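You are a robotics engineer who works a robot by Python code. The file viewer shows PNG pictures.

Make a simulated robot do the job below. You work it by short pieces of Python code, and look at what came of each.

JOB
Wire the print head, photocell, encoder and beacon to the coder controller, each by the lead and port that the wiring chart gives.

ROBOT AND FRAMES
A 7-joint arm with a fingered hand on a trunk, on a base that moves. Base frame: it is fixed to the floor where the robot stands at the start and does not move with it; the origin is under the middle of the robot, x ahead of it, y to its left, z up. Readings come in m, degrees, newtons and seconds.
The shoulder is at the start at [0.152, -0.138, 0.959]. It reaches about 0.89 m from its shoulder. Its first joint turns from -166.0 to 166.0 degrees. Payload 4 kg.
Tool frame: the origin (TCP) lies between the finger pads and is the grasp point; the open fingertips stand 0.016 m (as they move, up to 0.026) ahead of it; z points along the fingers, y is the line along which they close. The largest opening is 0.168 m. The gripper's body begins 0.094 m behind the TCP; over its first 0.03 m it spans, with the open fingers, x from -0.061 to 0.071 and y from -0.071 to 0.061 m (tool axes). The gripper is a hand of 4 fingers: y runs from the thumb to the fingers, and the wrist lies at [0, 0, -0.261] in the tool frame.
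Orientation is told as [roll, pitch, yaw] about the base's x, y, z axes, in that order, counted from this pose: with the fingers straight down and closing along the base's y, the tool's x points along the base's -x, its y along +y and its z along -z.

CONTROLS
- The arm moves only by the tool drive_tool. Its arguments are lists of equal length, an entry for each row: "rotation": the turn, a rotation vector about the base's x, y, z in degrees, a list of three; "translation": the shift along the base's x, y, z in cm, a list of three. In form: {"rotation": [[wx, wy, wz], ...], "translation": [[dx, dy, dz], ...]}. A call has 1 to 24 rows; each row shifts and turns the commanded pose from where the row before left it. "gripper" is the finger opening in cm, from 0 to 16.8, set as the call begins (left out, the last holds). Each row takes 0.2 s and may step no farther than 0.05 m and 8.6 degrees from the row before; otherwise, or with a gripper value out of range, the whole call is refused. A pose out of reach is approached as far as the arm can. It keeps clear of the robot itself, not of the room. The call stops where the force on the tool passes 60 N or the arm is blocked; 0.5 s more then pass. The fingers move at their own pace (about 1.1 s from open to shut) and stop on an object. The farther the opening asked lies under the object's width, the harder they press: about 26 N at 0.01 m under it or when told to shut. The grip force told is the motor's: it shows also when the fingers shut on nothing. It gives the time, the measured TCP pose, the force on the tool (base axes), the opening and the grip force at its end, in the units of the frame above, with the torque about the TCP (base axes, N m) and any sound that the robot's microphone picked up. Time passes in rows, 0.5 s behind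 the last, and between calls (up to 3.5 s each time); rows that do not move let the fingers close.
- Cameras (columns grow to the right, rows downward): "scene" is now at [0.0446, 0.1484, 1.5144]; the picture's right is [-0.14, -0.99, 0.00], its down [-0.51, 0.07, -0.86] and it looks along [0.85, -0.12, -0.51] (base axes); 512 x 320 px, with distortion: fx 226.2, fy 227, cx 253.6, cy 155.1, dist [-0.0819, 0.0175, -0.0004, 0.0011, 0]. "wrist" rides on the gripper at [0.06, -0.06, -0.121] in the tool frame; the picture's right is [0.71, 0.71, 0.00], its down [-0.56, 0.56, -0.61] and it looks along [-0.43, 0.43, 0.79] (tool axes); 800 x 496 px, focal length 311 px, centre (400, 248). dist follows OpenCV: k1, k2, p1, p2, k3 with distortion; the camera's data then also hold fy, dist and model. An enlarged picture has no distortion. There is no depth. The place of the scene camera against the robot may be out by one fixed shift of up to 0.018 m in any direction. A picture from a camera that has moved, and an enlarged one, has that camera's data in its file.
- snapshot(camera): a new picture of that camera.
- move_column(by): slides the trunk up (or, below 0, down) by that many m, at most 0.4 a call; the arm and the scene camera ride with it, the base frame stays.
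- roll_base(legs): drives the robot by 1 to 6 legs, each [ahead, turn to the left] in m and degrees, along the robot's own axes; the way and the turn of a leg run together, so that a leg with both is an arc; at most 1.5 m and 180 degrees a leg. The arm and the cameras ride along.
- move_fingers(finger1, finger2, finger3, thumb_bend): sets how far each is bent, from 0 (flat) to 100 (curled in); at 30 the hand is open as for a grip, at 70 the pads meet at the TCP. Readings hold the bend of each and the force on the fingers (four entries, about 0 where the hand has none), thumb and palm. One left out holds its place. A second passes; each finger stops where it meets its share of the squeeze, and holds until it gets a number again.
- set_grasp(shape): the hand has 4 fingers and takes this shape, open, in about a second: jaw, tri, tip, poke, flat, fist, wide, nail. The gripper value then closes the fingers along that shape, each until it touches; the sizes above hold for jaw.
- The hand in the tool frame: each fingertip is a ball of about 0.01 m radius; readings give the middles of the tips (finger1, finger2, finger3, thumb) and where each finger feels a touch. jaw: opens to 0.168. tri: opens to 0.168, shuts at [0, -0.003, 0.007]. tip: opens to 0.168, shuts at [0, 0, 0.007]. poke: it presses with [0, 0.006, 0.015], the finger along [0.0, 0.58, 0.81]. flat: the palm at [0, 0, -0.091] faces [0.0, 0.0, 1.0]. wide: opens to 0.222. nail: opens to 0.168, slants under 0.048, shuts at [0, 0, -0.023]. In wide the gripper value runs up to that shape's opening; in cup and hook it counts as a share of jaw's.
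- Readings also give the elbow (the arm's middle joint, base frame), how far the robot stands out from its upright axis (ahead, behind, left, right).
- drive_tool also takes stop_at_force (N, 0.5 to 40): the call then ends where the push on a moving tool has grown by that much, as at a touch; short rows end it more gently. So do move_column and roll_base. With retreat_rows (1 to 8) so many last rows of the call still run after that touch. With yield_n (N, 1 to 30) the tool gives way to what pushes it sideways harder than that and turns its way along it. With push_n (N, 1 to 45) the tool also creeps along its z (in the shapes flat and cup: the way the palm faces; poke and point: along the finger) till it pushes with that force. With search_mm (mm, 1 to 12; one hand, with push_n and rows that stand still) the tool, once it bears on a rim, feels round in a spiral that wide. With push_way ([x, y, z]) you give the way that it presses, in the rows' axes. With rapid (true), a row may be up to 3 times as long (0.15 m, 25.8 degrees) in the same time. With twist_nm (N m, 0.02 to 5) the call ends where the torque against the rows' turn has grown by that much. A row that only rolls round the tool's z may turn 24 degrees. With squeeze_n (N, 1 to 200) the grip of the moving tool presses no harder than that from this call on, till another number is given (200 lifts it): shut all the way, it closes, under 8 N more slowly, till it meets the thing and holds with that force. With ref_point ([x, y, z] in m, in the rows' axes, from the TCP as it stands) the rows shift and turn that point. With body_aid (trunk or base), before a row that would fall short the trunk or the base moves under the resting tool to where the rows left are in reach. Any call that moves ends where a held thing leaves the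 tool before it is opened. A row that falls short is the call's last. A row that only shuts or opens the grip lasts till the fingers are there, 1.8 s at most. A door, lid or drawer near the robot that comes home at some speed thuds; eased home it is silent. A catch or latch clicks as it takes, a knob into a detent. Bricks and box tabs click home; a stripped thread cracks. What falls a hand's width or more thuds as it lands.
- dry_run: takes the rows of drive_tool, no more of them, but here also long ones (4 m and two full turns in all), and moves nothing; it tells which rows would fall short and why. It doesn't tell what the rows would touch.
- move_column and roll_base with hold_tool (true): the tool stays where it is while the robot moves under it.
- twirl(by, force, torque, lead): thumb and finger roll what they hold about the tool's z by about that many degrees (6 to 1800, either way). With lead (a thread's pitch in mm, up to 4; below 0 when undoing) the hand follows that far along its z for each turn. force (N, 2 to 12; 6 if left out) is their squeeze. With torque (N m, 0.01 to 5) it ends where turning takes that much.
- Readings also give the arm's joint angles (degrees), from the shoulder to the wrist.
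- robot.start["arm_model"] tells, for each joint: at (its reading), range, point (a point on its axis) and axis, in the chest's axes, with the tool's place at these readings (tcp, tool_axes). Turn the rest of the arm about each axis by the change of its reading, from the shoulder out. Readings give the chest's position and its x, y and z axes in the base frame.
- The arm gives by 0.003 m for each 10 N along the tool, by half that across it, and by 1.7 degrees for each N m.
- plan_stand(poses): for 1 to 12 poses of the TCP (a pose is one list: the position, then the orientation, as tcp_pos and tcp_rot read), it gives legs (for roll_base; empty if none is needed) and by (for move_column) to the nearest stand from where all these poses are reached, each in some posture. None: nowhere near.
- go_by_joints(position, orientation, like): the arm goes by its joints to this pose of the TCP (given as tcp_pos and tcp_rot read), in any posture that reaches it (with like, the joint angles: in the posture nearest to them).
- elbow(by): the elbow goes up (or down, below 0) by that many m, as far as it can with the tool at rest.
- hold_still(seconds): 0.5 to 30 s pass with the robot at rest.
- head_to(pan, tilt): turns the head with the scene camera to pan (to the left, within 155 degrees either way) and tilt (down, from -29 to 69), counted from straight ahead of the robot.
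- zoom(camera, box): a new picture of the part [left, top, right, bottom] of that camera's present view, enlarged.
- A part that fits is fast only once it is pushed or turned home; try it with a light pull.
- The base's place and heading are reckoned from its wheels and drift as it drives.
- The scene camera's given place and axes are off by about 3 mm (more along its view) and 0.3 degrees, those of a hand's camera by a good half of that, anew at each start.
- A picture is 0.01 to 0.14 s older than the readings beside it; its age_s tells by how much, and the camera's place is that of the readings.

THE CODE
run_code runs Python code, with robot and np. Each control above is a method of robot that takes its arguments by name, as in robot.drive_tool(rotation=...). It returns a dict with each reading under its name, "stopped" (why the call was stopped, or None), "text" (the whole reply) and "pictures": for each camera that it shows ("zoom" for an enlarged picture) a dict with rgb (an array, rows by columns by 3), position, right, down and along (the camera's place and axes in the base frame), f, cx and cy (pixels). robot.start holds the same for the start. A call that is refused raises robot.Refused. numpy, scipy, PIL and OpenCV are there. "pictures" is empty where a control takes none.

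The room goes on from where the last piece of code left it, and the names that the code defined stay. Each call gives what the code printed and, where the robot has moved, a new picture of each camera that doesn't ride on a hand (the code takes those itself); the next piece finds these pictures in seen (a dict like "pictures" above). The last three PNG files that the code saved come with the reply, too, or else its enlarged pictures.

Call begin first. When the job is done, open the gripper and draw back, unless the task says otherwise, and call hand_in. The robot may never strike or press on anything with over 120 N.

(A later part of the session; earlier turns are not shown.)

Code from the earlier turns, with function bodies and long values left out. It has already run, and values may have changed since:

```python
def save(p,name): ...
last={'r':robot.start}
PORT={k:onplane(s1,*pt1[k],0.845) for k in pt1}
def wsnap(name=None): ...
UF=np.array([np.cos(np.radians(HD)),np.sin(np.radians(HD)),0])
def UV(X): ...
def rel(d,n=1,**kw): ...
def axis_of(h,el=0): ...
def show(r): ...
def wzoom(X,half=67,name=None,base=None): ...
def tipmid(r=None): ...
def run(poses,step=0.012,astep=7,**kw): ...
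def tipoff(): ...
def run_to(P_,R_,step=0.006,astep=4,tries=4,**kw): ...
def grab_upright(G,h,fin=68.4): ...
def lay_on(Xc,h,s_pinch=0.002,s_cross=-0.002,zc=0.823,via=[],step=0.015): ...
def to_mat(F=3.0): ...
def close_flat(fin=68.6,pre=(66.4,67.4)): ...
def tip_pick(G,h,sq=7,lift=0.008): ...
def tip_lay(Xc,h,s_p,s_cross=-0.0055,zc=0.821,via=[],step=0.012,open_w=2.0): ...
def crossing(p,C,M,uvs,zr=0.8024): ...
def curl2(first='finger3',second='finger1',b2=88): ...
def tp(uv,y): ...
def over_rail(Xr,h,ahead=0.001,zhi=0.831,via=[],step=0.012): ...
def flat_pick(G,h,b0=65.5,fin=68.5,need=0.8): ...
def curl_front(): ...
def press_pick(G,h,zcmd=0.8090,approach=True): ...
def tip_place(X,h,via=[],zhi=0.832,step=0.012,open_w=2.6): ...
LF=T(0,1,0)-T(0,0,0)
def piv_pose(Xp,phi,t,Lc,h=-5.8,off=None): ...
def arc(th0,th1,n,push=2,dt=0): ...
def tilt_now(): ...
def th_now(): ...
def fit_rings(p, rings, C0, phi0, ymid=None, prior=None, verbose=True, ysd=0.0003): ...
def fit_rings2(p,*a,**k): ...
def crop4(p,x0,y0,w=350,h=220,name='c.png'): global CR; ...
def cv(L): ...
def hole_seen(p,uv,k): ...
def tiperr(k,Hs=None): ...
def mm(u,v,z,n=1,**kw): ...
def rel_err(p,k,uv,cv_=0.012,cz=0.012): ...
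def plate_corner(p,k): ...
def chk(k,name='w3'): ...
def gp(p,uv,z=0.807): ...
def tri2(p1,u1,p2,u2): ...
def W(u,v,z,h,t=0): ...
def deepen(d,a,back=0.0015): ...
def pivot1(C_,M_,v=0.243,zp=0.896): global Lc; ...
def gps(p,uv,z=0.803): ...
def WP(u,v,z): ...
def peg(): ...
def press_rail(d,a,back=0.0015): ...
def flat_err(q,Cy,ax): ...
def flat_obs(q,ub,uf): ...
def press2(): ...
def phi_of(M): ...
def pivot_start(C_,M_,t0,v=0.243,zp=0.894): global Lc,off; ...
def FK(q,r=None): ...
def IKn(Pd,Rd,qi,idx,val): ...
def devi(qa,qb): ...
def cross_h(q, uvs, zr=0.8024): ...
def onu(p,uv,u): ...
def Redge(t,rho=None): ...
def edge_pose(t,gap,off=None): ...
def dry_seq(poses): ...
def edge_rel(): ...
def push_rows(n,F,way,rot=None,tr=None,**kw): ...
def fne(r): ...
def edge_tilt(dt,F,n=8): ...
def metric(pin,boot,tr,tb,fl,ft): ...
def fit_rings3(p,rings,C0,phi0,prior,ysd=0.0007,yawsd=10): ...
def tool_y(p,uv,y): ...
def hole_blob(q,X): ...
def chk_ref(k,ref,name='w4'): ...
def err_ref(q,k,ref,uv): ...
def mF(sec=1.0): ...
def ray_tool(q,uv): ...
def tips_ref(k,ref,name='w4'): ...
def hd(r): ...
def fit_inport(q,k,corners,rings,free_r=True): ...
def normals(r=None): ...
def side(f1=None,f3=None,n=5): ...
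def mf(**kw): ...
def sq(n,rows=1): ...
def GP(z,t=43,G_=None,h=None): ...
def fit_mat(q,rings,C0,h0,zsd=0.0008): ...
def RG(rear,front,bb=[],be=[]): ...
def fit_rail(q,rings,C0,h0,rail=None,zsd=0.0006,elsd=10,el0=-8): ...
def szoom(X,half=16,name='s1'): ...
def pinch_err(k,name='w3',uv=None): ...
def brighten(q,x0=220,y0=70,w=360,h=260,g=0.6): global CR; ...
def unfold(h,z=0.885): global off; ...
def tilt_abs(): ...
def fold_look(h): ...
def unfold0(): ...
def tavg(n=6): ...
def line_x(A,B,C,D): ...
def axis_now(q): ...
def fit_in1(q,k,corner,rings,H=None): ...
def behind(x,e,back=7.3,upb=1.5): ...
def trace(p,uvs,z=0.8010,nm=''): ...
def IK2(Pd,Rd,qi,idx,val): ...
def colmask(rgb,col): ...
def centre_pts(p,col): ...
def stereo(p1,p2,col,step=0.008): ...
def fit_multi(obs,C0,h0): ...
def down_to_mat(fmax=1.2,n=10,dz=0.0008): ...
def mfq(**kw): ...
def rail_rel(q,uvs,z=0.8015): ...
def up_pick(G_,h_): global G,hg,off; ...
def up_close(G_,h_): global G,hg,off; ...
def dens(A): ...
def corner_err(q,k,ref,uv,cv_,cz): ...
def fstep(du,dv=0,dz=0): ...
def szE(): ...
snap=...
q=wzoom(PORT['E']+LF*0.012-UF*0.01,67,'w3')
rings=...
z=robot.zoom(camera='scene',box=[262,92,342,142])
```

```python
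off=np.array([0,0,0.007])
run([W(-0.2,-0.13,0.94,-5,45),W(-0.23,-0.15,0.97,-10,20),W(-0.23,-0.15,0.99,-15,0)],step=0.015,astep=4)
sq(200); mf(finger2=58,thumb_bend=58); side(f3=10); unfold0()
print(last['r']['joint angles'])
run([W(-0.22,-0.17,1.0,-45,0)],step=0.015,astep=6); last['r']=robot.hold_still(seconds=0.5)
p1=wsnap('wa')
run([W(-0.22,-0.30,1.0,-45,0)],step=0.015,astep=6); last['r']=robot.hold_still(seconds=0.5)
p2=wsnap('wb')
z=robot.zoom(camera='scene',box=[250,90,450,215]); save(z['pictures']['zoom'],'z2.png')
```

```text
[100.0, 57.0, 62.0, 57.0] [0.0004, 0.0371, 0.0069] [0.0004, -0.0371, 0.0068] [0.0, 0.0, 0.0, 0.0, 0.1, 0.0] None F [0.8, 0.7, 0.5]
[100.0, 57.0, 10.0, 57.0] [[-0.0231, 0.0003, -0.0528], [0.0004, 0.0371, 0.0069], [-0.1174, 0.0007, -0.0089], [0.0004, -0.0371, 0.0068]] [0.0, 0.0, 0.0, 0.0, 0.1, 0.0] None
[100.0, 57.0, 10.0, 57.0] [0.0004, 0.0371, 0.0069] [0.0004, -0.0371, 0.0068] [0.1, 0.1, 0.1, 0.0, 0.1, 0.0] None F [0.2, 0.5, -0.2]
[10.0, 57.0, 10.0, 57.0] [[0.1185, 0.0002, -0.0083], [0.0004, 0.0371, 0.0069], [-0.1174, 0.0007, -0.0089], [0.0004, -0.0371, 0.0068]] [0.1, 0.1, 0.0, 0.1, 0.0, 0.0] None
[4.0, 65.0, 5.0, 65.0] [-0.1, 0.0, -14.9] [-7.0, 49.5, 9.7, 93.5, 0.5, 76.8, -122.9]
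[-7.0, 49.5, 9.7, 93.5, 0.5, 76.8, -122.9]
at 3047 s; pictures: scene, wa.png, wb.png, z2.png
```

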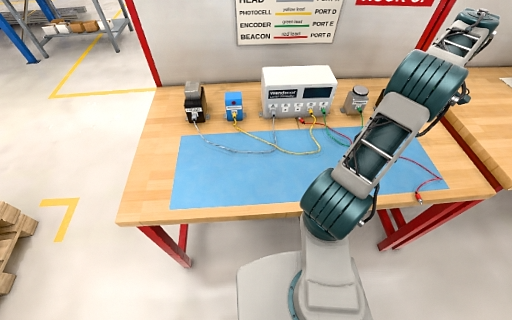

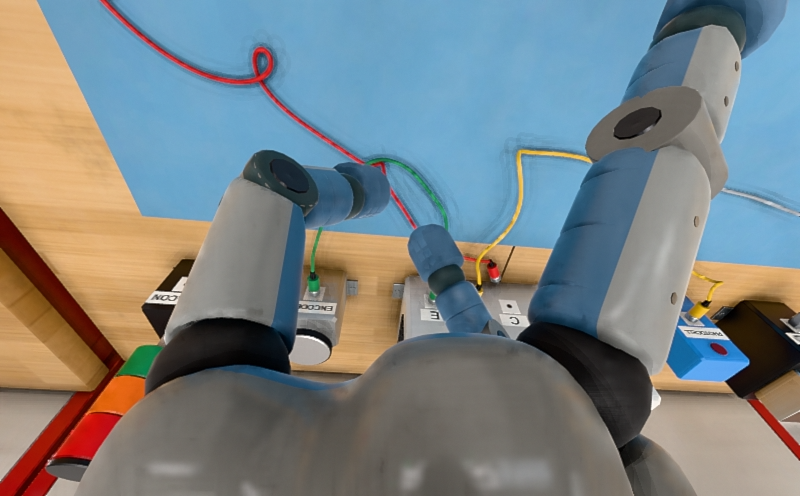

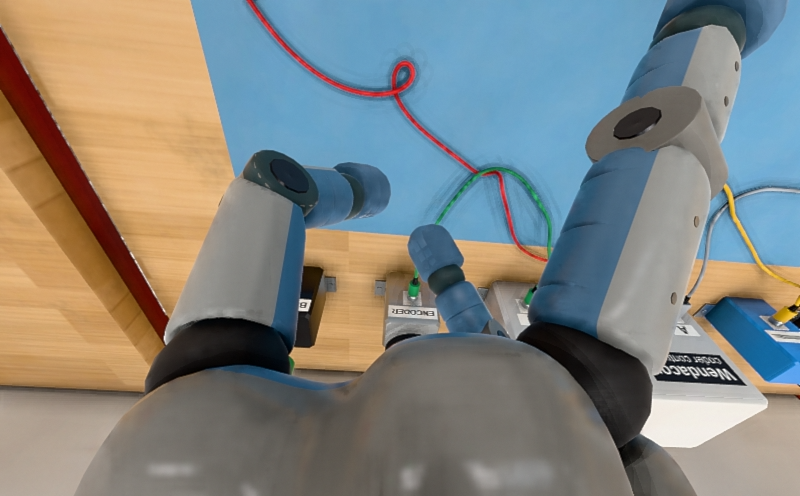

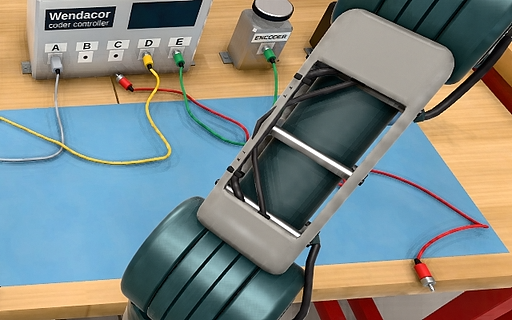

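```python
for nm,p,L in (('red',p2,[(250,2),(275,35),(310,68),(350,90),(395,94),(412,75),(403,63),(395,80),(403,105),(430,138),(470,168),(498,175),(505,205),(518,243),(547,260)]),('green',p2,[(415,275),(440,218),(470,180),(495,169),(525,182),(545,212),(550,255)])):
    print(nm,[UV(gp(p,uv,0.8024))[:2].round(3).tolist() for uv in L])
run([W(-0.33,-0.36,0.96,-20,0),W(-0.395,-0.375,0.88,-10,0)],step=0.015,astep=5); last['r']=robot.hold_still(seconds=0.5); print(last['r']['joint angles'])
w=wsnap('w')
```

```text
red [[-0.289, -0.431], [-0.268, -0.414], [-0.246, -0.386], [-0.231, -0.349], [-0.232, -0.305], [-0.25, -0.291], [-0.259, -0.301], [-0.244, -0.307], [-0.223, -0.297], [-0.194, -0.265], [-0.165, -0.215], [-0.16, -0.181], [-0.122, -0.161], [-0.067, -0.126], [-0.042, -0.076]]
green [[0.005, -0.255], [-0.096, -0.236], [-0.151, -0.212], [-0.167, -0.187], [-0.155, -0.148], [-0.118, -0.109], [-0.052, -0.075]]
[12.5, 63.4, 29.4, 88.0, -0.2, 63.0, -160.3]
at 3051 s; pictures: scene, w.png
```

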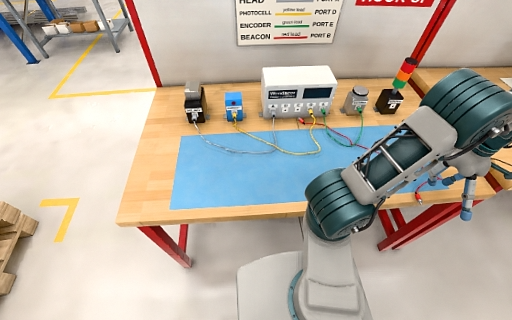

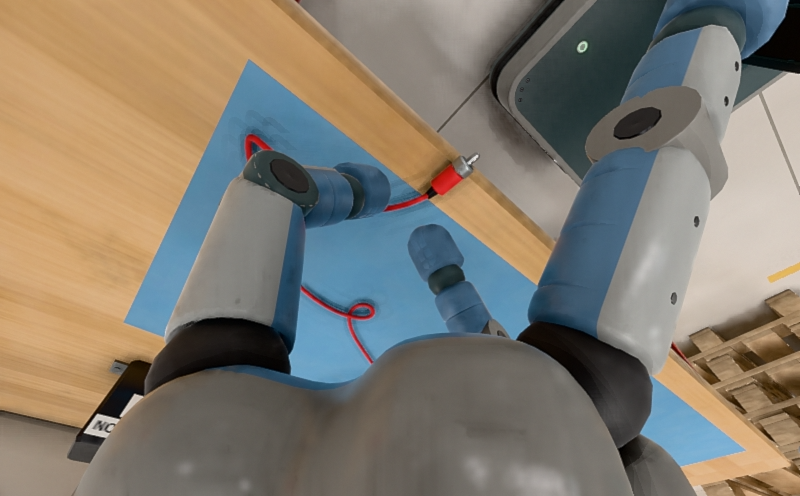

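```python
X0=gp(w,(446,179),0.806); Xb=gp(w,(430,193),0.806); Xf=gp(w,(476,156),0.806); hp=np.degrees(np.arctan2(*(Xf-Xb)[[1,0]])); print(UV(X0),hp)
G=X0+axis_of(hp)*0.0; hg=hp-180 if hp>0 else hp+180; print(hg)
G=X0+axis_of(hg-90)*0.006
run([GP(0.87,0),GP(0.835,0)],step=0.01,astep=3); last['r']=robot.hold_still(seconds=0.5); print(last['r']['joint angles'],last['r']['tcp_rot'])
q=wzoom(X0,90,'w2')
```

```text
[-0.40676851 -0.34070529  0.806     ] 168.67453776261786
-11.32546223738214
[8.5, 68.5, 29.5, 97.9, 0.0, 52.5, -160.6] [-0.1, -0.2, -11.1]
at 3053 s; pictures: scene, w2.png
```

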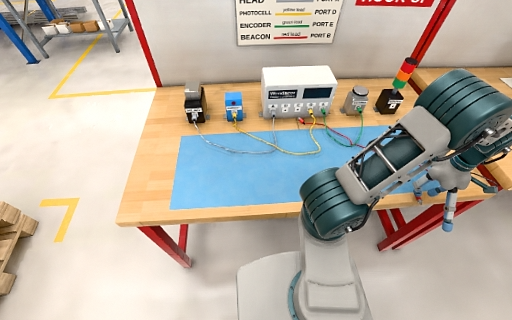

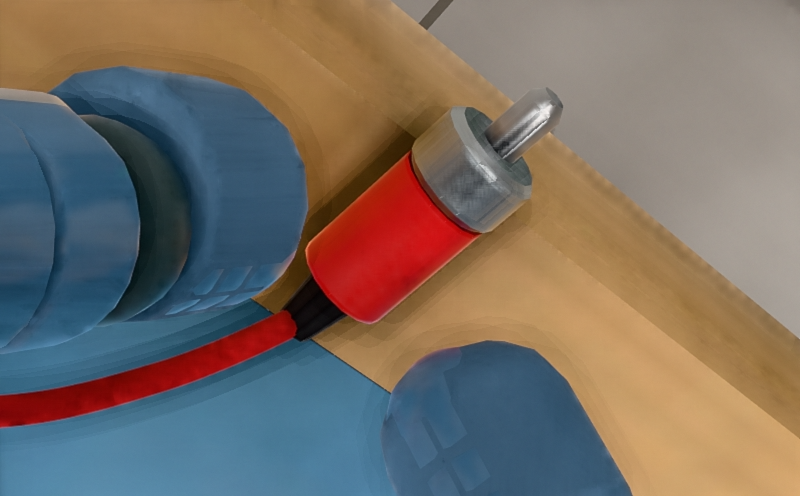

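```python
Xc,hp=fit_mat(q,RG([(306,250),(314,277),(335,303),(358,321),(372,323)],[(412,152),(422,182),(447,212),(478,233)],[],[(284,310),(290,328),(300,341)]),X0,168)
G=Xc-0.004*axis_of(hp); G[2]=0.807
r=robot.drive_tool(rotation=[[0,0,0]]*2,translation=[[0,0,0]]*2,gripper=2.0); last['r']=r
ok=tip_pick(G,hp-180,4); print(ok,last['r']['finger forces'])
last['r']=robot.hold_still(seconds=0.5)
q=wzoom(tipmid(),110,'w2')
```

```text
rms 1.7 [ 0.4768 -0.4578  0.8068] head 171.7 el 3.3
tips at s -1.2 lat 8.5 z 0.8342
t 3055.7 pos [0.4795, -0.4593, 0.8237] rot [-0.1, 0.5, -8.6] F [-0.1, -0.4, 0.0] M [0.02, 0.03, 0.03] w 0.0204 gf 0.1 stop None
t 3057.7 pos [0.4799, -0.4579, 0.8182] rot [-0.1, 0.4, -8.6] F [0.3, -0.7, 0.0] M [0.03, -0.01, 0.0] w 0.0212 gf 0.0 stop stopped in row 8: the force on the tool changed by as much as was asked; the commanded pose now lies on the row's line, as far along as the tool got
tips [ 0.4793 -0.4584  0.8122] err [-1.4 -0.2]
 b 68.0 67.0 tips [0.0131, 0.0061] [-0.0142, 0.0059] ff 6.5 4.3 touch [[-0.0006, 0.0078, 0.0114], [0.0003, -0.0069, 0.0082]] F [0.6, 0.4, 3.7] z 0.8181
[ 0.47972534 -0.45854043  0.81210146]
t 3060.4 pos [0.4787, -0.4573, 0.8249] rot [-0.1, 0.4, -8.6] F [0.7, 0.7, -0.8] M [0.02, -0.02, -0.02] w 0.0092 gf 4.7 stop None
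 b 68.0 67.0 tips [0.013, 0.0066] [-0.0142, 0.0059] ff 3.8 3.6 touch [[-0.0002, 0.0064, 0.0089], [0.0003, -0.0072, 0.0077]] F [0.7, 0.7, -0.8] z 0.8249
True [0.0, 3.8, 0.0, 0.0, 3.6, 0.0]
at 3061 s; pictures: scene, w2.png
```

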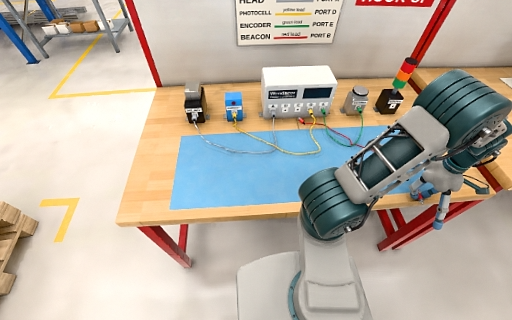

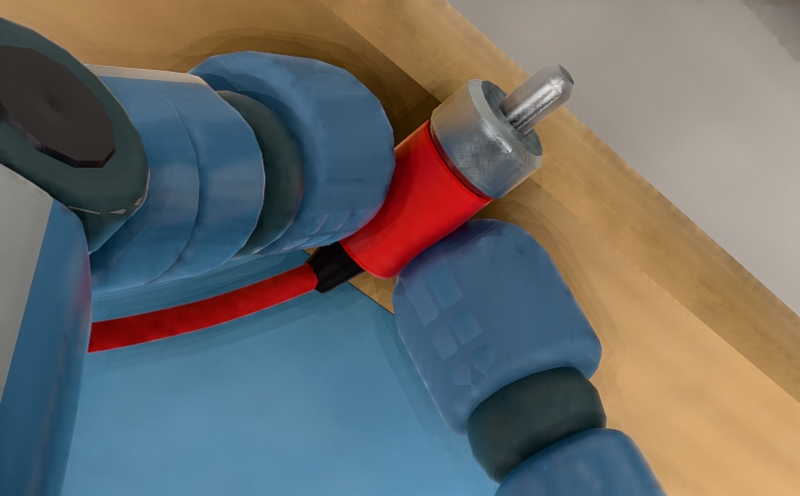

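```python
off=tipoff(); u0=UV(tipmid())
run([W(u0[0]+0.005,u0[1],0.828,-10),W(-0.37,-0.325,0.83,-35),W(-0.345,-0.29,0.828,-65),W(-0.335,-0.25,0.824,-80),W(-0.335,-0.255,0.817,-80)],step=0.008,astep=4); show(last['r'])
r=rel([0,0,-0.009],8,stop_at_force=1.0); show(r); print(tipmid())
r=robot.drive_tool(rotation=[[0,0,0]]*3,translation=[[0,0,0]]*3,gripper=2.2); last['r']=r; hd(r)
rel([0,0,0.03],3)
run([W(-0.27,-0.3,0.9,-100),W(-0.22,-0.29,0.92,-134)],step=0.015,astep=6); last['r']=robot.hold_still(seconds=0.5); print(last['r']['joint angles'])
w=wsnap('w')
```

```text
b 68.0 67.0 tips [0.013, 0.0066] [-0.0142, 0.0059] ff 3.8 3.7 touch [[0.0003, 0.0058, 0.0078], [0.0001, -0.007, 0.0074]] F [-0.6, 0.2, 0.3] z 0.8225
t 3068.4 pos [0.5586, -0.3818, 0.8174] rot [0.0, -0.4, -79.7] F [0.4, 0.5, 1.0] M [0.0, -0.01, -0.02] w 0.0091 gf 4.6 stop stopped in row 6: the force on the tool changed by as much as was asked; the commanded pose now lies on the row's line, as far along as the tool got
 b 68.0 67.0 tips [0.013, 0.0066] [-0.0142, 0.0059] ff 4.5 4.3 touch [[-0.0004, 0.0051, 0.0085], [0.0007, -0.0069, 0.0078]] F [0.4, 0.5, 1.0] z 0.8174
[ 0.55799959 -0.38185182  0.81114945]
t 3071.0 pos [0.5581, -0.3812, 0.8485] rot [0.0, -0.4, -79.7] F [0.2, -0.4, -0.2] M [0.03, 0.01, 0.03] w 0.023 gf 0.0 stop None
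[1.7, 50.9, 33.3, 73.9, 0.0, 72.9, -13.4]
at 3075 s; pictures: scene, w.png
```

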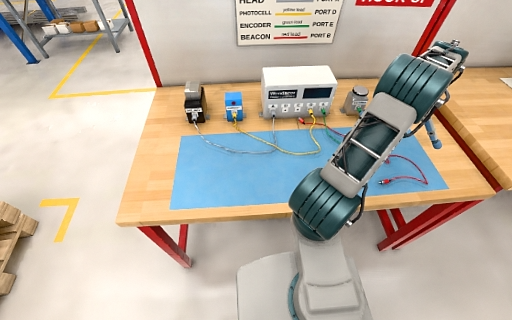

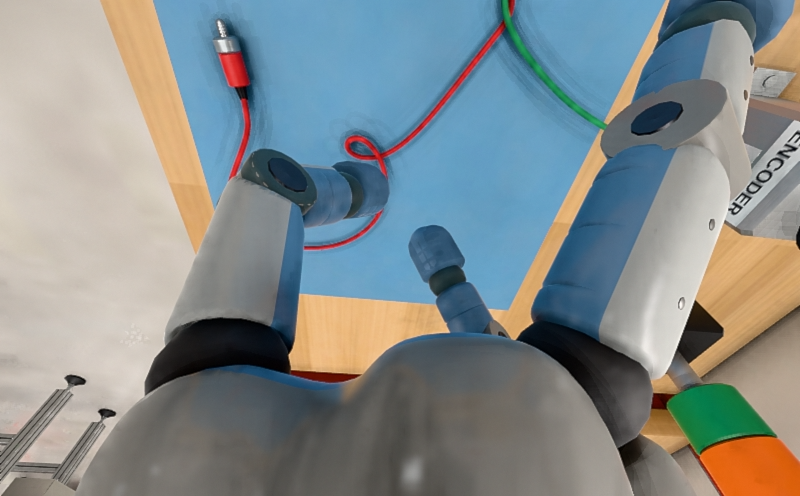

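```python
w=wsnap('w')
r=robot.snapshot(camera='scene'); s=r['pictures']['scene']; save(s,'s.png')
r=robot.zoom(camera='scene',box=[200,70,440,220]); sz=r['pictures']['zoom']; save(sz,'sz.png')
print(UV(tipmid()),tipmid(), last['r']['bend'], last['r']['joint angles'] if 'joint angles' in last['r'] else last['r'].keys())
```

```text
[-0.21907779 -0.28933498  0.91815046] [ 0.66787336 -0.42610301  0.91815046] [5.0, 65.0, 5.0, 64.0] [1.7, 50.9, 33.3, 73.9, 0.0, 72.9, -13.4]
at 3075 s; pictures: w.png, s.png, sz.png
```

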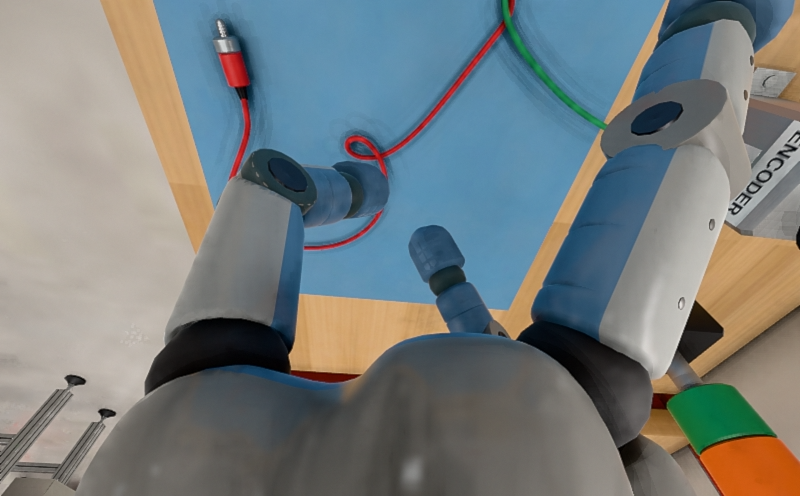

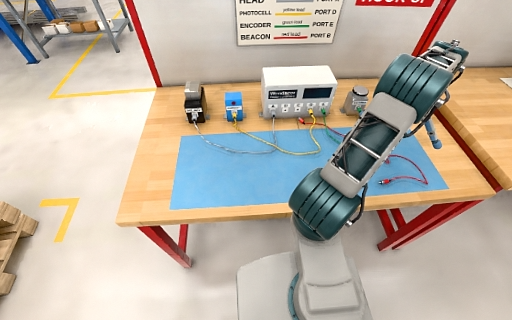

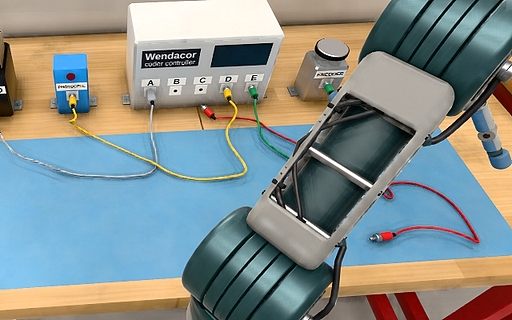

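```python
Pp=trace(w,[(500,30),(470,68),(440,105),(420,129),(395,150),(383,157)],0.8024)
off=tipoff(); print(off)
X=(Pp[3]); print(UV(X))
u0=UV(X)
run([W(u0[0],u0[1],0.86,-130),W(u0[0],u0[1],0.83,-130)],step=0.012)
last['r']=robot.hold_still(seconds=0.5)
w=wsnap('w'); print(UV(tipmid()))
```

```text
[-0.162 -0.21 ] -126
 [-0.176 -0.234] -127
 [-0.192 -0.26 ] -128
 [-0.204 -0.279] -138
 [-0.221 -0.298] -148
 [-0.231 -0.305]
[0.00025 0.      0.00695]
[-0.20379047 -0.27896975  0.8024    ]
[-0.20450918 -0.27902311  0.83065141]
at 3077 s; pictures: scene, w.png
```

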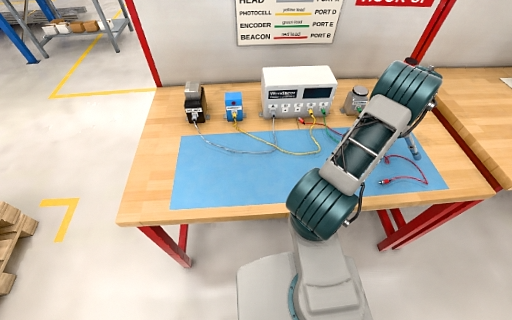

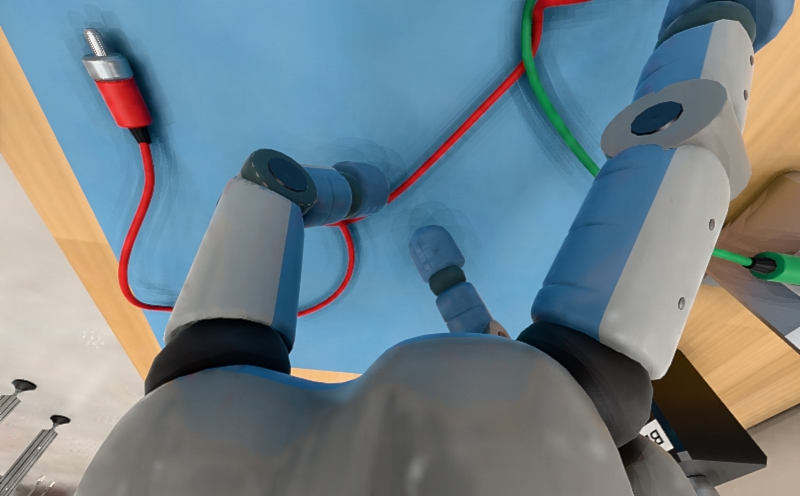

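```python
f,l,tm=rail_rel(w,[(392,197),(420,172),(450,143),(480,113),(510,82)],0.8024)
```

```text
[[3.9, 0.1], [-18.1, 0.2], [-39.9, -0.6], [-59.6, -1.7], [-77.5, -3.1]] tips z 0.8307
at 3077 s; pictures: none, as the robot has not moved
```

```python
tm=tipmid(); rel([0,0,0.8155-tm[2]],3)
rel([0,0,-0.009],8,stop_at_force=2.0)
print(tipmid())
r=robot.drive_tool(rotation=[[0,0,0]]*4,translation=[[0,0,0]]*4,gripper=0,squeeze_n=5,push_n=2.0); last['r']=r; show(r); print(tipmid())
w=wsnap('w0')
d=axis_of(-128)*0.8
r=push_rows(6,2.0,[0,0,-1],tr=d); show(r); print(UV(tipmid()))
w=wsnap('w')
```

```text
t 3078.2 pos [0.6853, -0.4166, 0.8217] rot [0.2, 0.3, -130.4] F [0.1, -0.5, -0.2] M [0.0, 0.03, 0.0] w 0.0233 gf 0.1 stop None
t 3079.9 pos [0.6837, -0.4177, 0.8171] rot [0.1, 0.3, -130.1] F [0.3, 0.4, 1.7] M [-0.05, 0.0, 0.0] w 0.0228 gf 0.1 stop stopped in row 6: the force on the tool changed by as much as was asked; the commanded pose now lies on the row's line, as far along as the tool got
[ 0.68335477 -0.41781858  0.81004793]
 b 71.0 70.0 tips [0.0072, 0.0067] [-0.0074, 0.0066] ff 0.0 0.1 touch [] F [0.8, 0.5, 1.4] z 0.8176
[ 0.68369379 -0.41800766  0.81094862]
 b 71.0 70.0 tips [0.0072, 0.0067] [-0.0074, 0.0066] ff 0.1 0.1 touch [] F [0.4, 1.3, 2.0] z 0.8182
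[-0.22978578 -0.32073314  0.81154807]
at 3084 s; pictures: scene, w0.png, w.png
```

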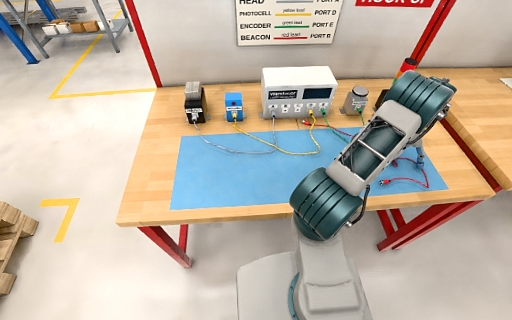

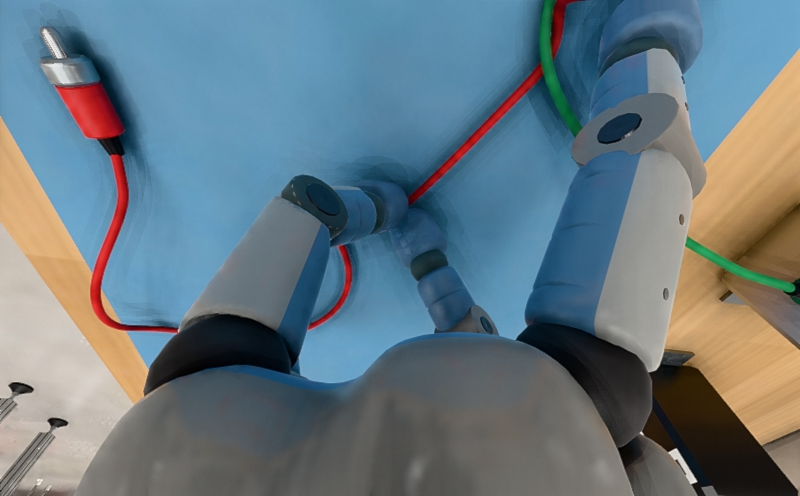

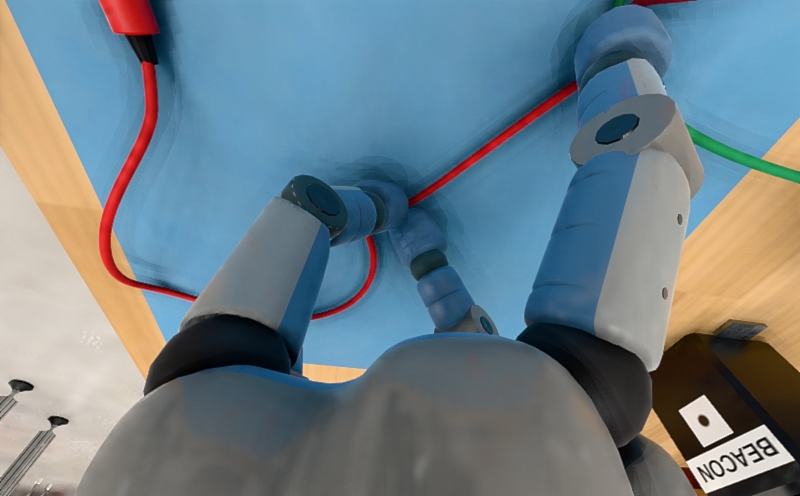

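```python
def szoom(box=[262,92,382,167],name='sz.png'):
    r=robot.zoom(camera='scene',box=box); p=r['pictures']['zoom']; p['scene']=True; save(p,name); return p
sz=szoom()
```

```text
at 3084 s; pictures: sz.png
```

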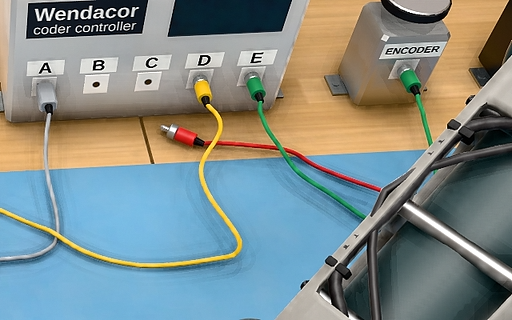

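```python
d=axis_of(-115)*0.8
r=push_rows(10,2.0,[0,0,-1],tr=d,rot=[0,0,1.3]); show(r); print(UV(tipmid()),r['stopped'])
w=wsnap('w'); sz=szoom([280,92,440,192])
```

```text
b 71.0 70.0 tips [0.0072, 0.0067] [-0.0074, 0.0066] ff 0.0 0.0 touch [] F [-0.2, 0.6, 3.6] z 0.8186
[-0.25731648 -0.39812968  0.811949  ] None
at 3086 s; pictures: scene, w.png, sz.png
```

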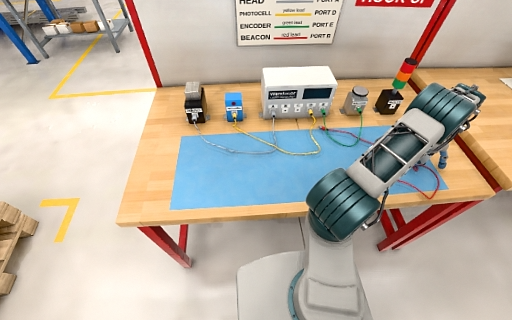

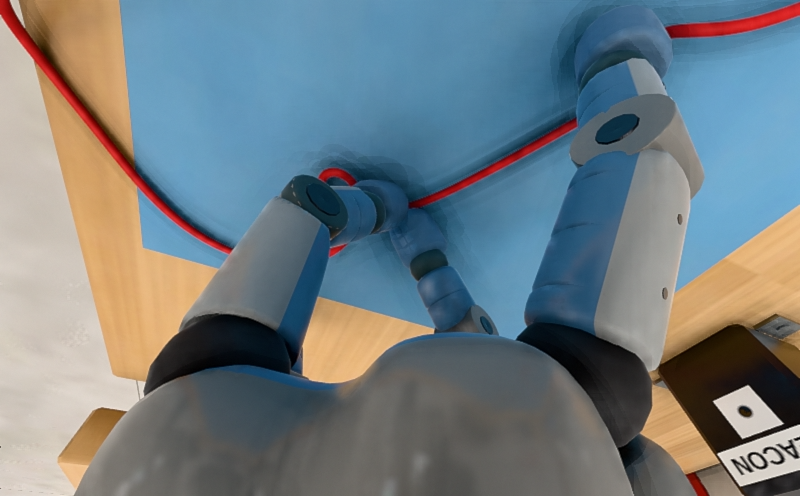

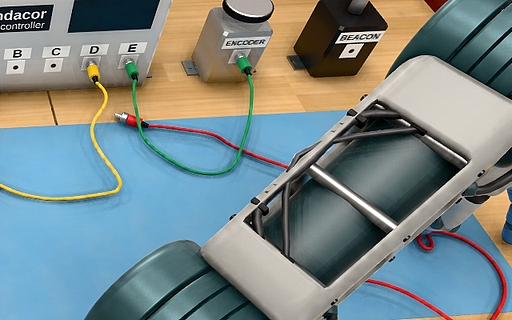

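```python
trace(w,[(5,8),(45,65),(90,122),(135,177),(185,222),(228,248)],0.8024)
print('edge',[UV(gp(w,p,0.8))[:2].round(3) for p in [(18,10),(110,375),(143,248),(122,0)]])
trace(w,[(415,204),(500,165),(575,125),(670,32),(740,28),(798,12)],0.8024)
sz=szoom([340,130,480,218])
```

```text
[-0.419 -0.376] -66
 [-0.41  -0.392] -61
 [-0.397 -0.41 ] -59
 [-0.381 -0.432] -46
 [-0.359 -0.451] -28
 [-0.336 -0.46 ]
edge [array([-0.417, -0.376]), array([-0.418, -0.653]), array([-0.382, -0.483]), array([-0.381, -0.358])]
 [-0.249 -0.39 ] 46
 [-0.221 -0.355] 50
 [-0.202 -0.326] 73
 [-0.194 -0.285] 21
 [-0.171 -0.274] 33
 [-0.156 -0.262]
at 3086 s; pictures: sz.png
```

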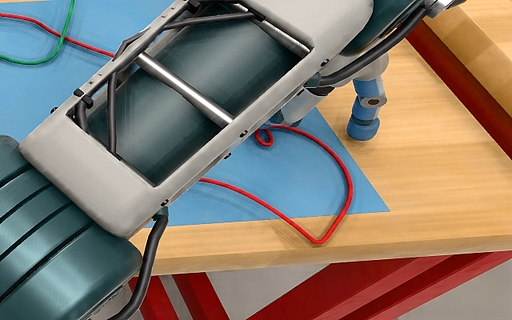

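```python
d=axis_of(-72)*0.8
r=push_rows(9,2.0,[0,0,-1],tr=d,rot=[0,0,1.0]); show(r); print(UV(tipmid()),r['stopped'])
w=wsnap('w'); sz=szoom([290,92,480,212])
```

```text
b 71.0 70.0 tips [0.0056, 0.0065] [-0.0074, 0.0066] ff 0.0 0.0 touch [] F [0.8, 0.1, 2.5] z 0.8186
[-0.22958657 -0.4625107   0.81205022] None
at 3090 s; pictures: scene, w.png, sz.png
```

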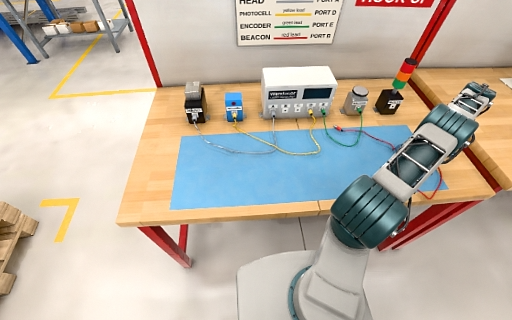

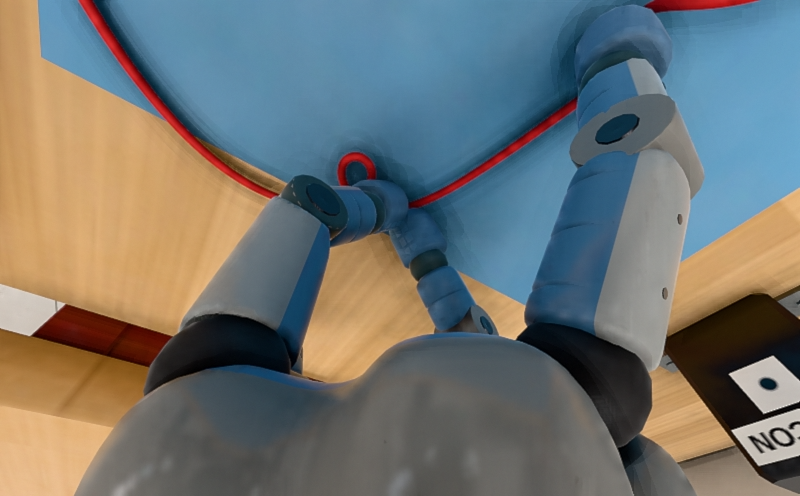

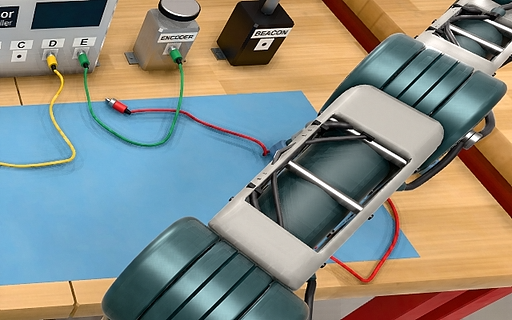

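```python
sz=szoom([440,110,512,200],'sz.png')
for z in (0.78,0.80,0.82,0.84):
    print(z,[UV(gp(w,p,z))[:2].round(3) for p in [(0,408),(110,425)]])
print(sz['rgb'].shape)
```

```text
0.78 [array([-0.458, -0.94 ]), array([-0.35 , -0.924])]
0.8 [array([-0.435, -0.873]), array([-0.341, -0.858])]
0.82 [array([-0.412, -0.805]), array([-0.331, -0.793])]
0.84 [array([-0.39 , -0.738]), array([-0.322, -0.727])]
(320, 512, 3)
at 3090 s; pictures: sz.png
```

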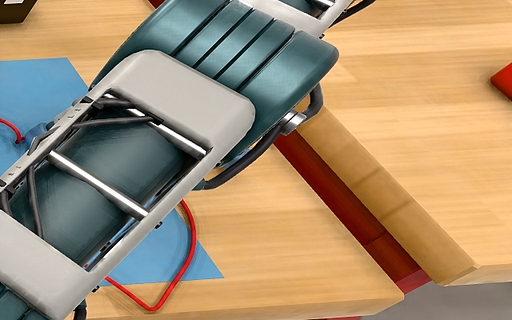

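```python
for z in (0.80,0.82,0.84,0.86,0.88):
    print(z,[UV(gp(sz,p,z))[:2].round(3) for p in [(478,268),(400,187),(325,108)]],[UV(gp(w,p,z))[:2].round(3) for p in [(0,408),(110,425)]])
print([UV(gp(sz,p,0.799))[:2].round(3) for p in [(403,294),(278,150)]])
```

```text
0.8 [array([-0.392, -0.746]), array([-0.29 , -0.746]), array([-0.172, -0.747])] [array([-0.435, -0.873]), array([-0.341, -0.858])]
0.82 [array([-0.402, -0.717]), array([-0.302, -0.717]), array([-0.188, -0.717])] [array([-0.412, -0.805]), array([-0.331, -0.793])]
0.84 [array([-0.411, -0.688]), array([-0.314, -0.688]), array([-0.204, -0.688])] [array([-0.39 , -0.738]), array([-0.322, -0.727])]
0.86 [array([-0.42 , -0.659]), array([-0.327, -0.658]), array([-0.22 , -0.659])] [array([-0.367, -0.67 ]), array([-0.312, -0.662])]
0.88 [array([-0.43, -0.63]), array([-0.339, -0.629]), array([-0.235, -0.63 ])] [array([-0.344, -0.603]), array([-0.303, -0.596])]
[array([-0.415, -0.648]), array([-0.229, -0.648])]
at 3090 s; pictures: none, as the robot has not moved
```

```python
r=robot.drive_tool(rotation=[[0,0,0]]*4,translation=[[0,0,0.05]]*4,gripper=2.2); last['r']=r
rel([0,0,0.03],3)
off=tipoff()
run([W(-0.23,-0.44,0.90,-110),W(-0.21,-0.38,0.92,-120)],step=0.015)
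last['r']=robot.hold_still(seconds=0.5)
w=wsnap('w'); sz=szoom([290,92,480,212])
```

```text
t 3093.1 pos [0.6428, -0.5985, 0.8499] rot [0.0, 0.1, -108.0] F [-0.1, -0.3, 0.1] M [-0.04, -0.05, 0.01] w 0.022 gf 0.1 stop None
at 3096 s; pictures: scene, w.png, sz.png
```

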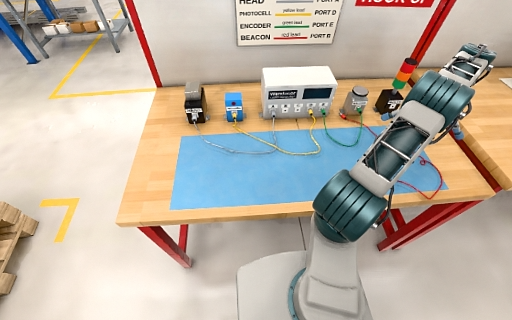

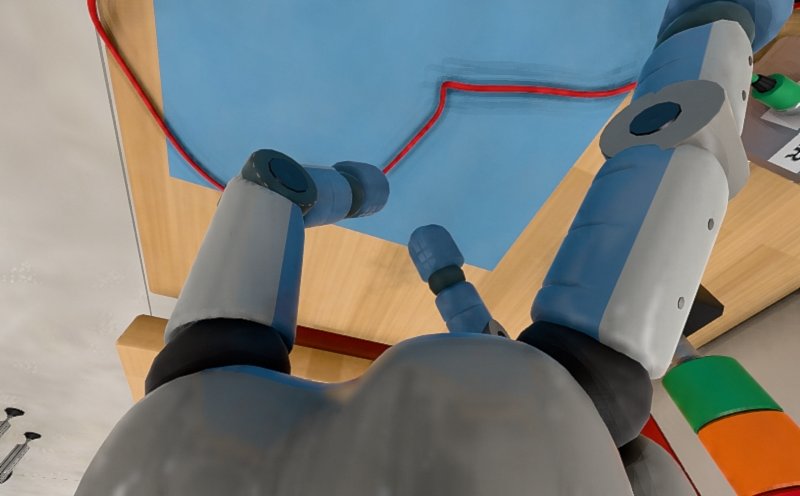

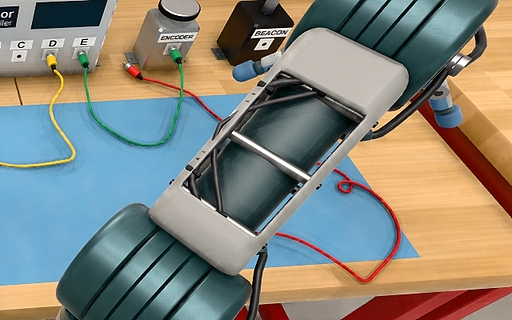

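```python
trace(w,[(635,87),(600,95),(550,92),(500,89),(447,85),(441,110),(415,142),(387,170)],0.8024)
print([UV(gp(sz,p,0.807))[:2].round(3) for p in [(124,64),(139,76),(160,83),(185,92),(220,122),(343,186),(370,193),(400,235),(366,281),(325,255),(280,234)]])
w1=w
run([W(-0.19,-0.33,0.90,-140)],step=0.015)
last['r']=robot.hold_still(seconds=0.5)
w=wsnap('w')
S=stereo(w1,w,'r'); print(S.round(3))
```

```text
[-0.065 -0.285] -152
 [-0.085 -0.298] -168
 [-0.12  -0.309] -168
 [-0.155 -0.32 ] -169
 [-0.191 -0.331] -85
 [-0.188 -0.348] -113
 [-0.197 -0.377] -119
 [-0.21  -0.408]
[array([ 0.014, -0.195]), array([-0.018, -0.212]), array([-0.037, -0.242]), array([-0.062, -0.276]), array([-0.132, -0.307]), array([-0.268, -0.434]), array([-0.283, -0.466]), array([-0.353, -0.467]), array([-0.417, -0.381]), array([-0.376, -0.348]), array([-0.34 , -0.304])]
[]
at 3098 s; pictures: scene, w.png
```

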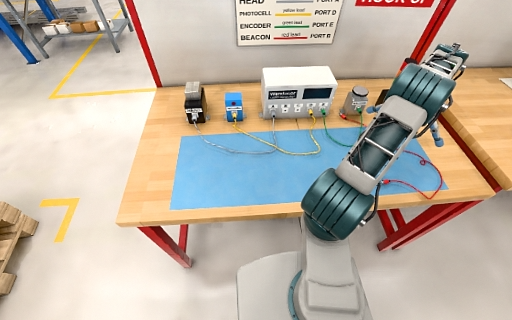

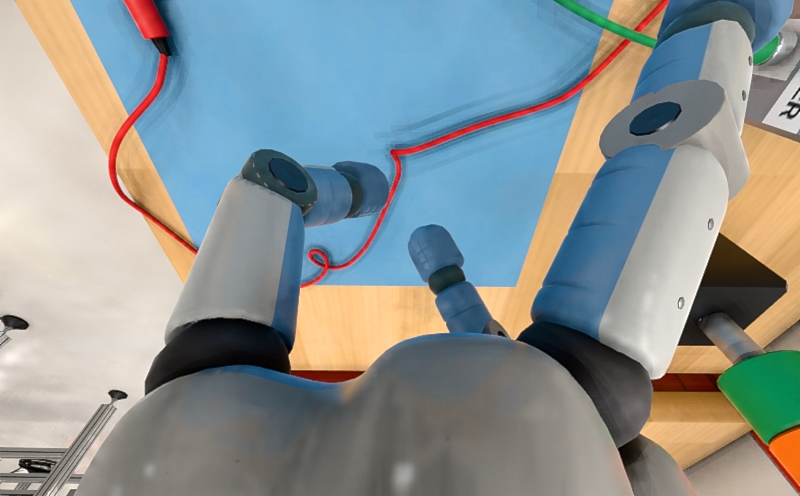

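```python
Pp=trace(w,[(397,154),(398,172),(390,195),(375,232),(355,258)],0.8024)
u0=UV(Pp[2])
run([W(u0[0],u0[1],0.88,-112),W(u0[0],u0[1],0.83,-112)],step=0.012)
last['r']=robot.hold_still(seconds=0.5)
w=wsnap('w'); print(UV(tipmid()))
```

```text
[-0.191 -0.335] -92
 [-0.19 -0.35] -113
 [-0.197 -0.371] -116
 [-0.211 -0.409] -129
 [-0.232 -0.441]
[-0.1984626  -0.36824381  0.82884994]
at 3101 s; pictures: scene, w.png
```

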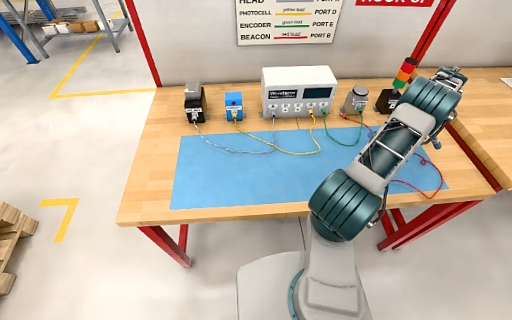

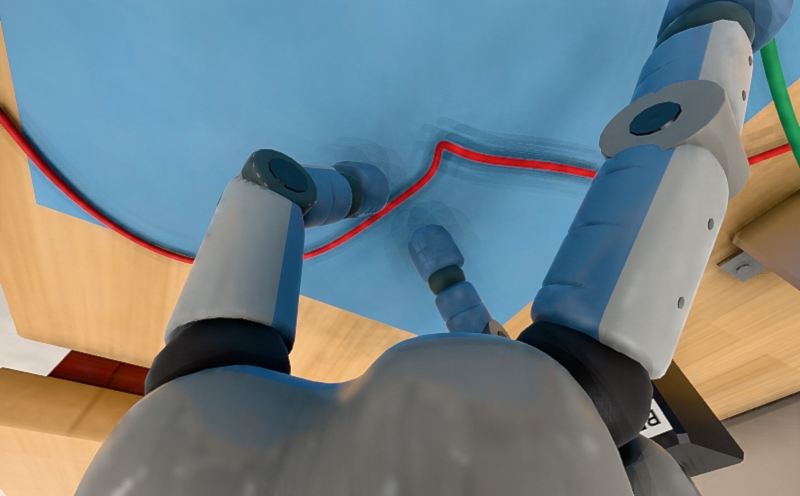

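```python
f,l,tm=rail_rel(w,[(370,222),(392,204),(415,188),(432,173)],0.8024)
X=gp(w,(394,203),0.8024); d=X-tipmid(); d[2]=0.8155-tipmid()[2]; rel(d,3)
rel([0,0,-0.009],8,stop_at_force=2.0)
r=robot.drive_tool(rotation=[[0,0,0]]*4,translation=[[0,0,0]]*4,gripper=0,squeeze_n=5,push_n=2.0); last['r']=r; show(r); print(tipmid())
d=axis_of(-172)*0.8
r=push_rows(8,2.0,[0,0,-1],tr=d,rot=[0,0,-1]); show(r); print(UV(tipmid()),r['stopped'])
w=wsnap('w'); sz=szoom([290,92,480,212])
```

```text
[[26.0, 2.3], [7.3, 3.0], [-9.4, 5.0], [-22.3, 4.9]] tips z 0.8288
t 3101.9 pos [0.6829, -0.5151, 0.823] rot [-0.2, 0.2, -111.7] F [0.0, -0.3, 0.2] M [-0.02, 0.03, -0.01] w 0.022 gf 0.1 stop None
t 3104.2 pos [0.6821, -0.5168, 0.8175] rot [-0.1, 0.1, -111.7] F [-0.1, -0.1, 1.6] M [0.02, 0.01, 0.02] w 0.0227 gf 0.1 stop stopped in row 8: the force on the tool changed by as much as was asked; the commanded pose now lies on the row's line, as far along as the tool got
 b 70.0 70.0 tips [0.0077, 0.0076] [-0.0057, 0.0081] ff 0.1 0.1 touch [] F [1.8, -0.6, 2.8] z 0.8208
[ 0.68306601 -0.51749132  0.81294802]
 b 70.0 70.0 tips [0.0077, 0.0076] [-0.0057, 0.0081] ff 0.1 0.1 touch [] F [-0.1, 0.6, 3.4] z 0.8183
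[-0.25635416 -0.39286277  0.81044975] None
at 3109 s; pictures: scene, w.png, sz.png
```

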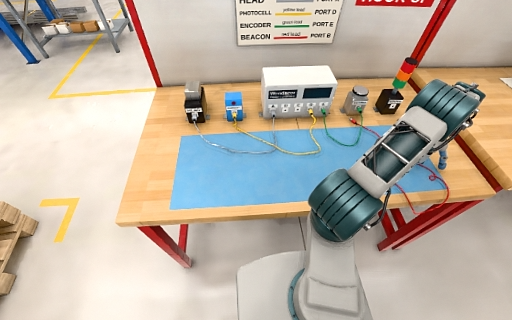

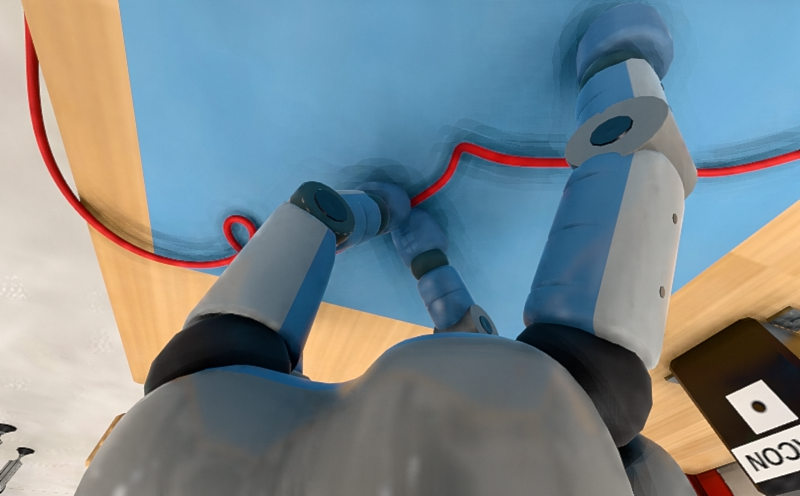

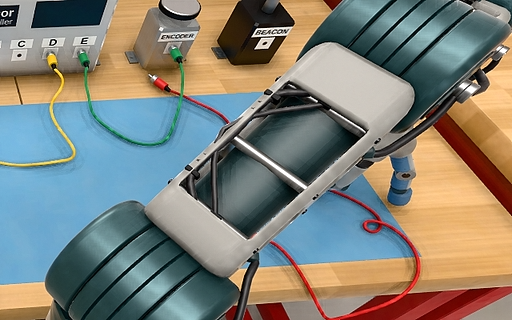

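```python
d=axis_of(-72)*0.8
r=push_rows(9,2.2,[0,0,-1],tr=d,rot=[0,0,0.5]); show(r); print(UV(tipmid()),r['stopped'])
w=wsnap('w'); sz=szoom([290,102,490,227])
```

```text
b 70.0 70.0 tips [0.0077, 0.0076] [-0.0057, 0.0081] ff 0.0 0.1 touch [] F [-0.1, 0.3, 2.8] z 0.8188
[-0.22876192 -0.45854743  0.81094588] None
at 3113 s; pictures: scene, w.png, sz.png
```

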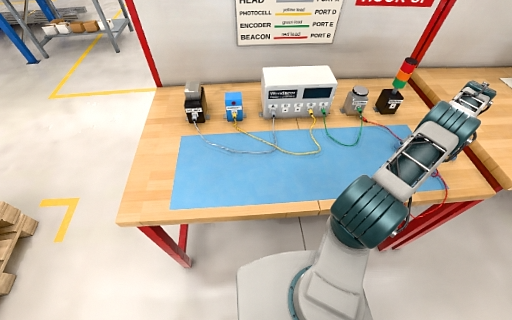

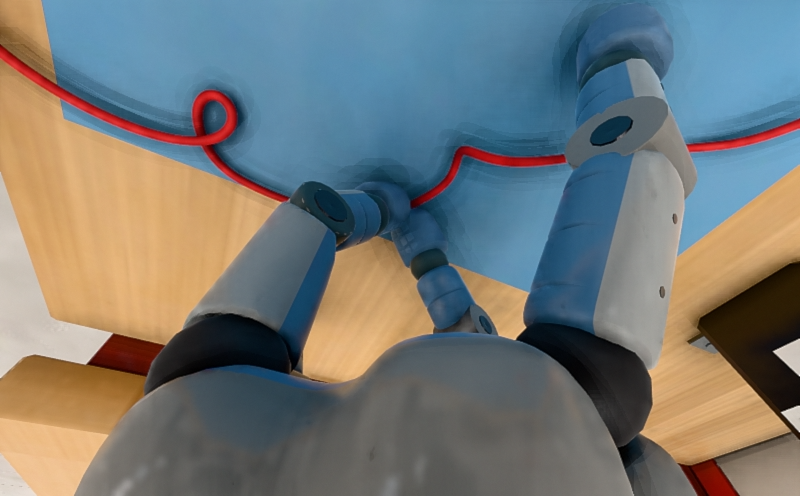

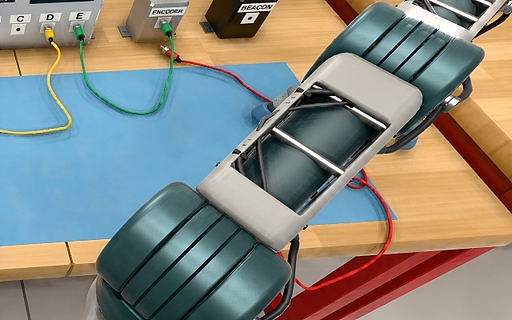

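```python
r=robot.drive_tool(rotation=[[0,0,0]]*4,translation=[[0,0,0.03]]*4,gripper=2.2); last['r']=r; hd(r)
rel([0,0,0.04],4)
off=tipoff()
run([W(-0.25,-0.42,0.90,-120),W(-0.30,-0.34,0.92,-130)],step=0.025)
last['r']=robot.hold_still(seconds=0.5)
w=wsnap('w')
```

```text
t 3119.8 pos [0.6412, -0.5941, 0.8585] rot [-0.2, 0.3, -115.5] F [0.3, 0.5, 1.2] M [-0.01, 0.02, 0.0] w 0.022 gf 0.1 stop None
at 3122 s; pictures: scene, w.png
```

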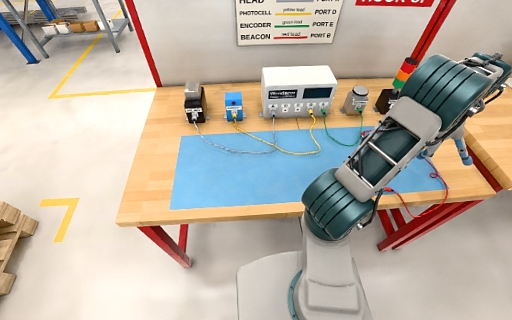

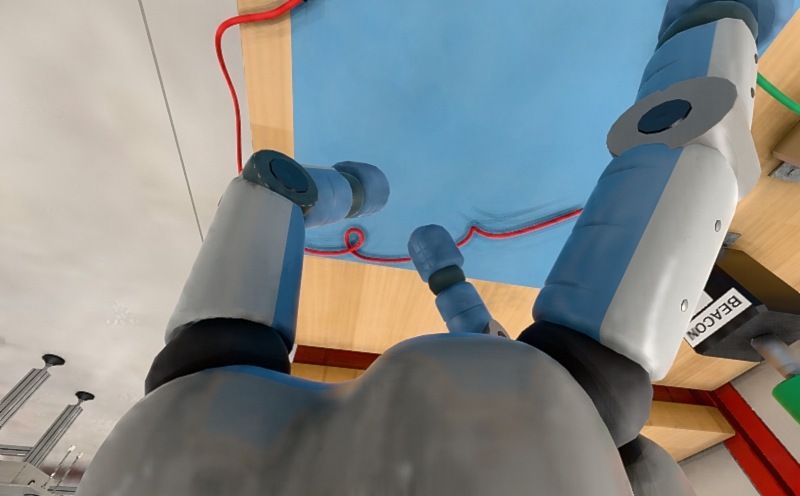

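```python
print(UV(gp(w,(303,0),0.807)))
run([W(-0.34,-0.23,0.88,-140)],step=0.025)
last['r']=robot.hold_still(seconds=0.5)
w=wsnap('w'); print(last['r']['joint angles']); sz=szoom([290,102,490,227])
```

```text
[-0.37351441 -0.26701479  0.807     ]
[-1.8, 65.3, 14.3, 110.9, -0.3, 55.1, -18.1]
at 3125 s; pictures: scene, w.png, sz.png
```

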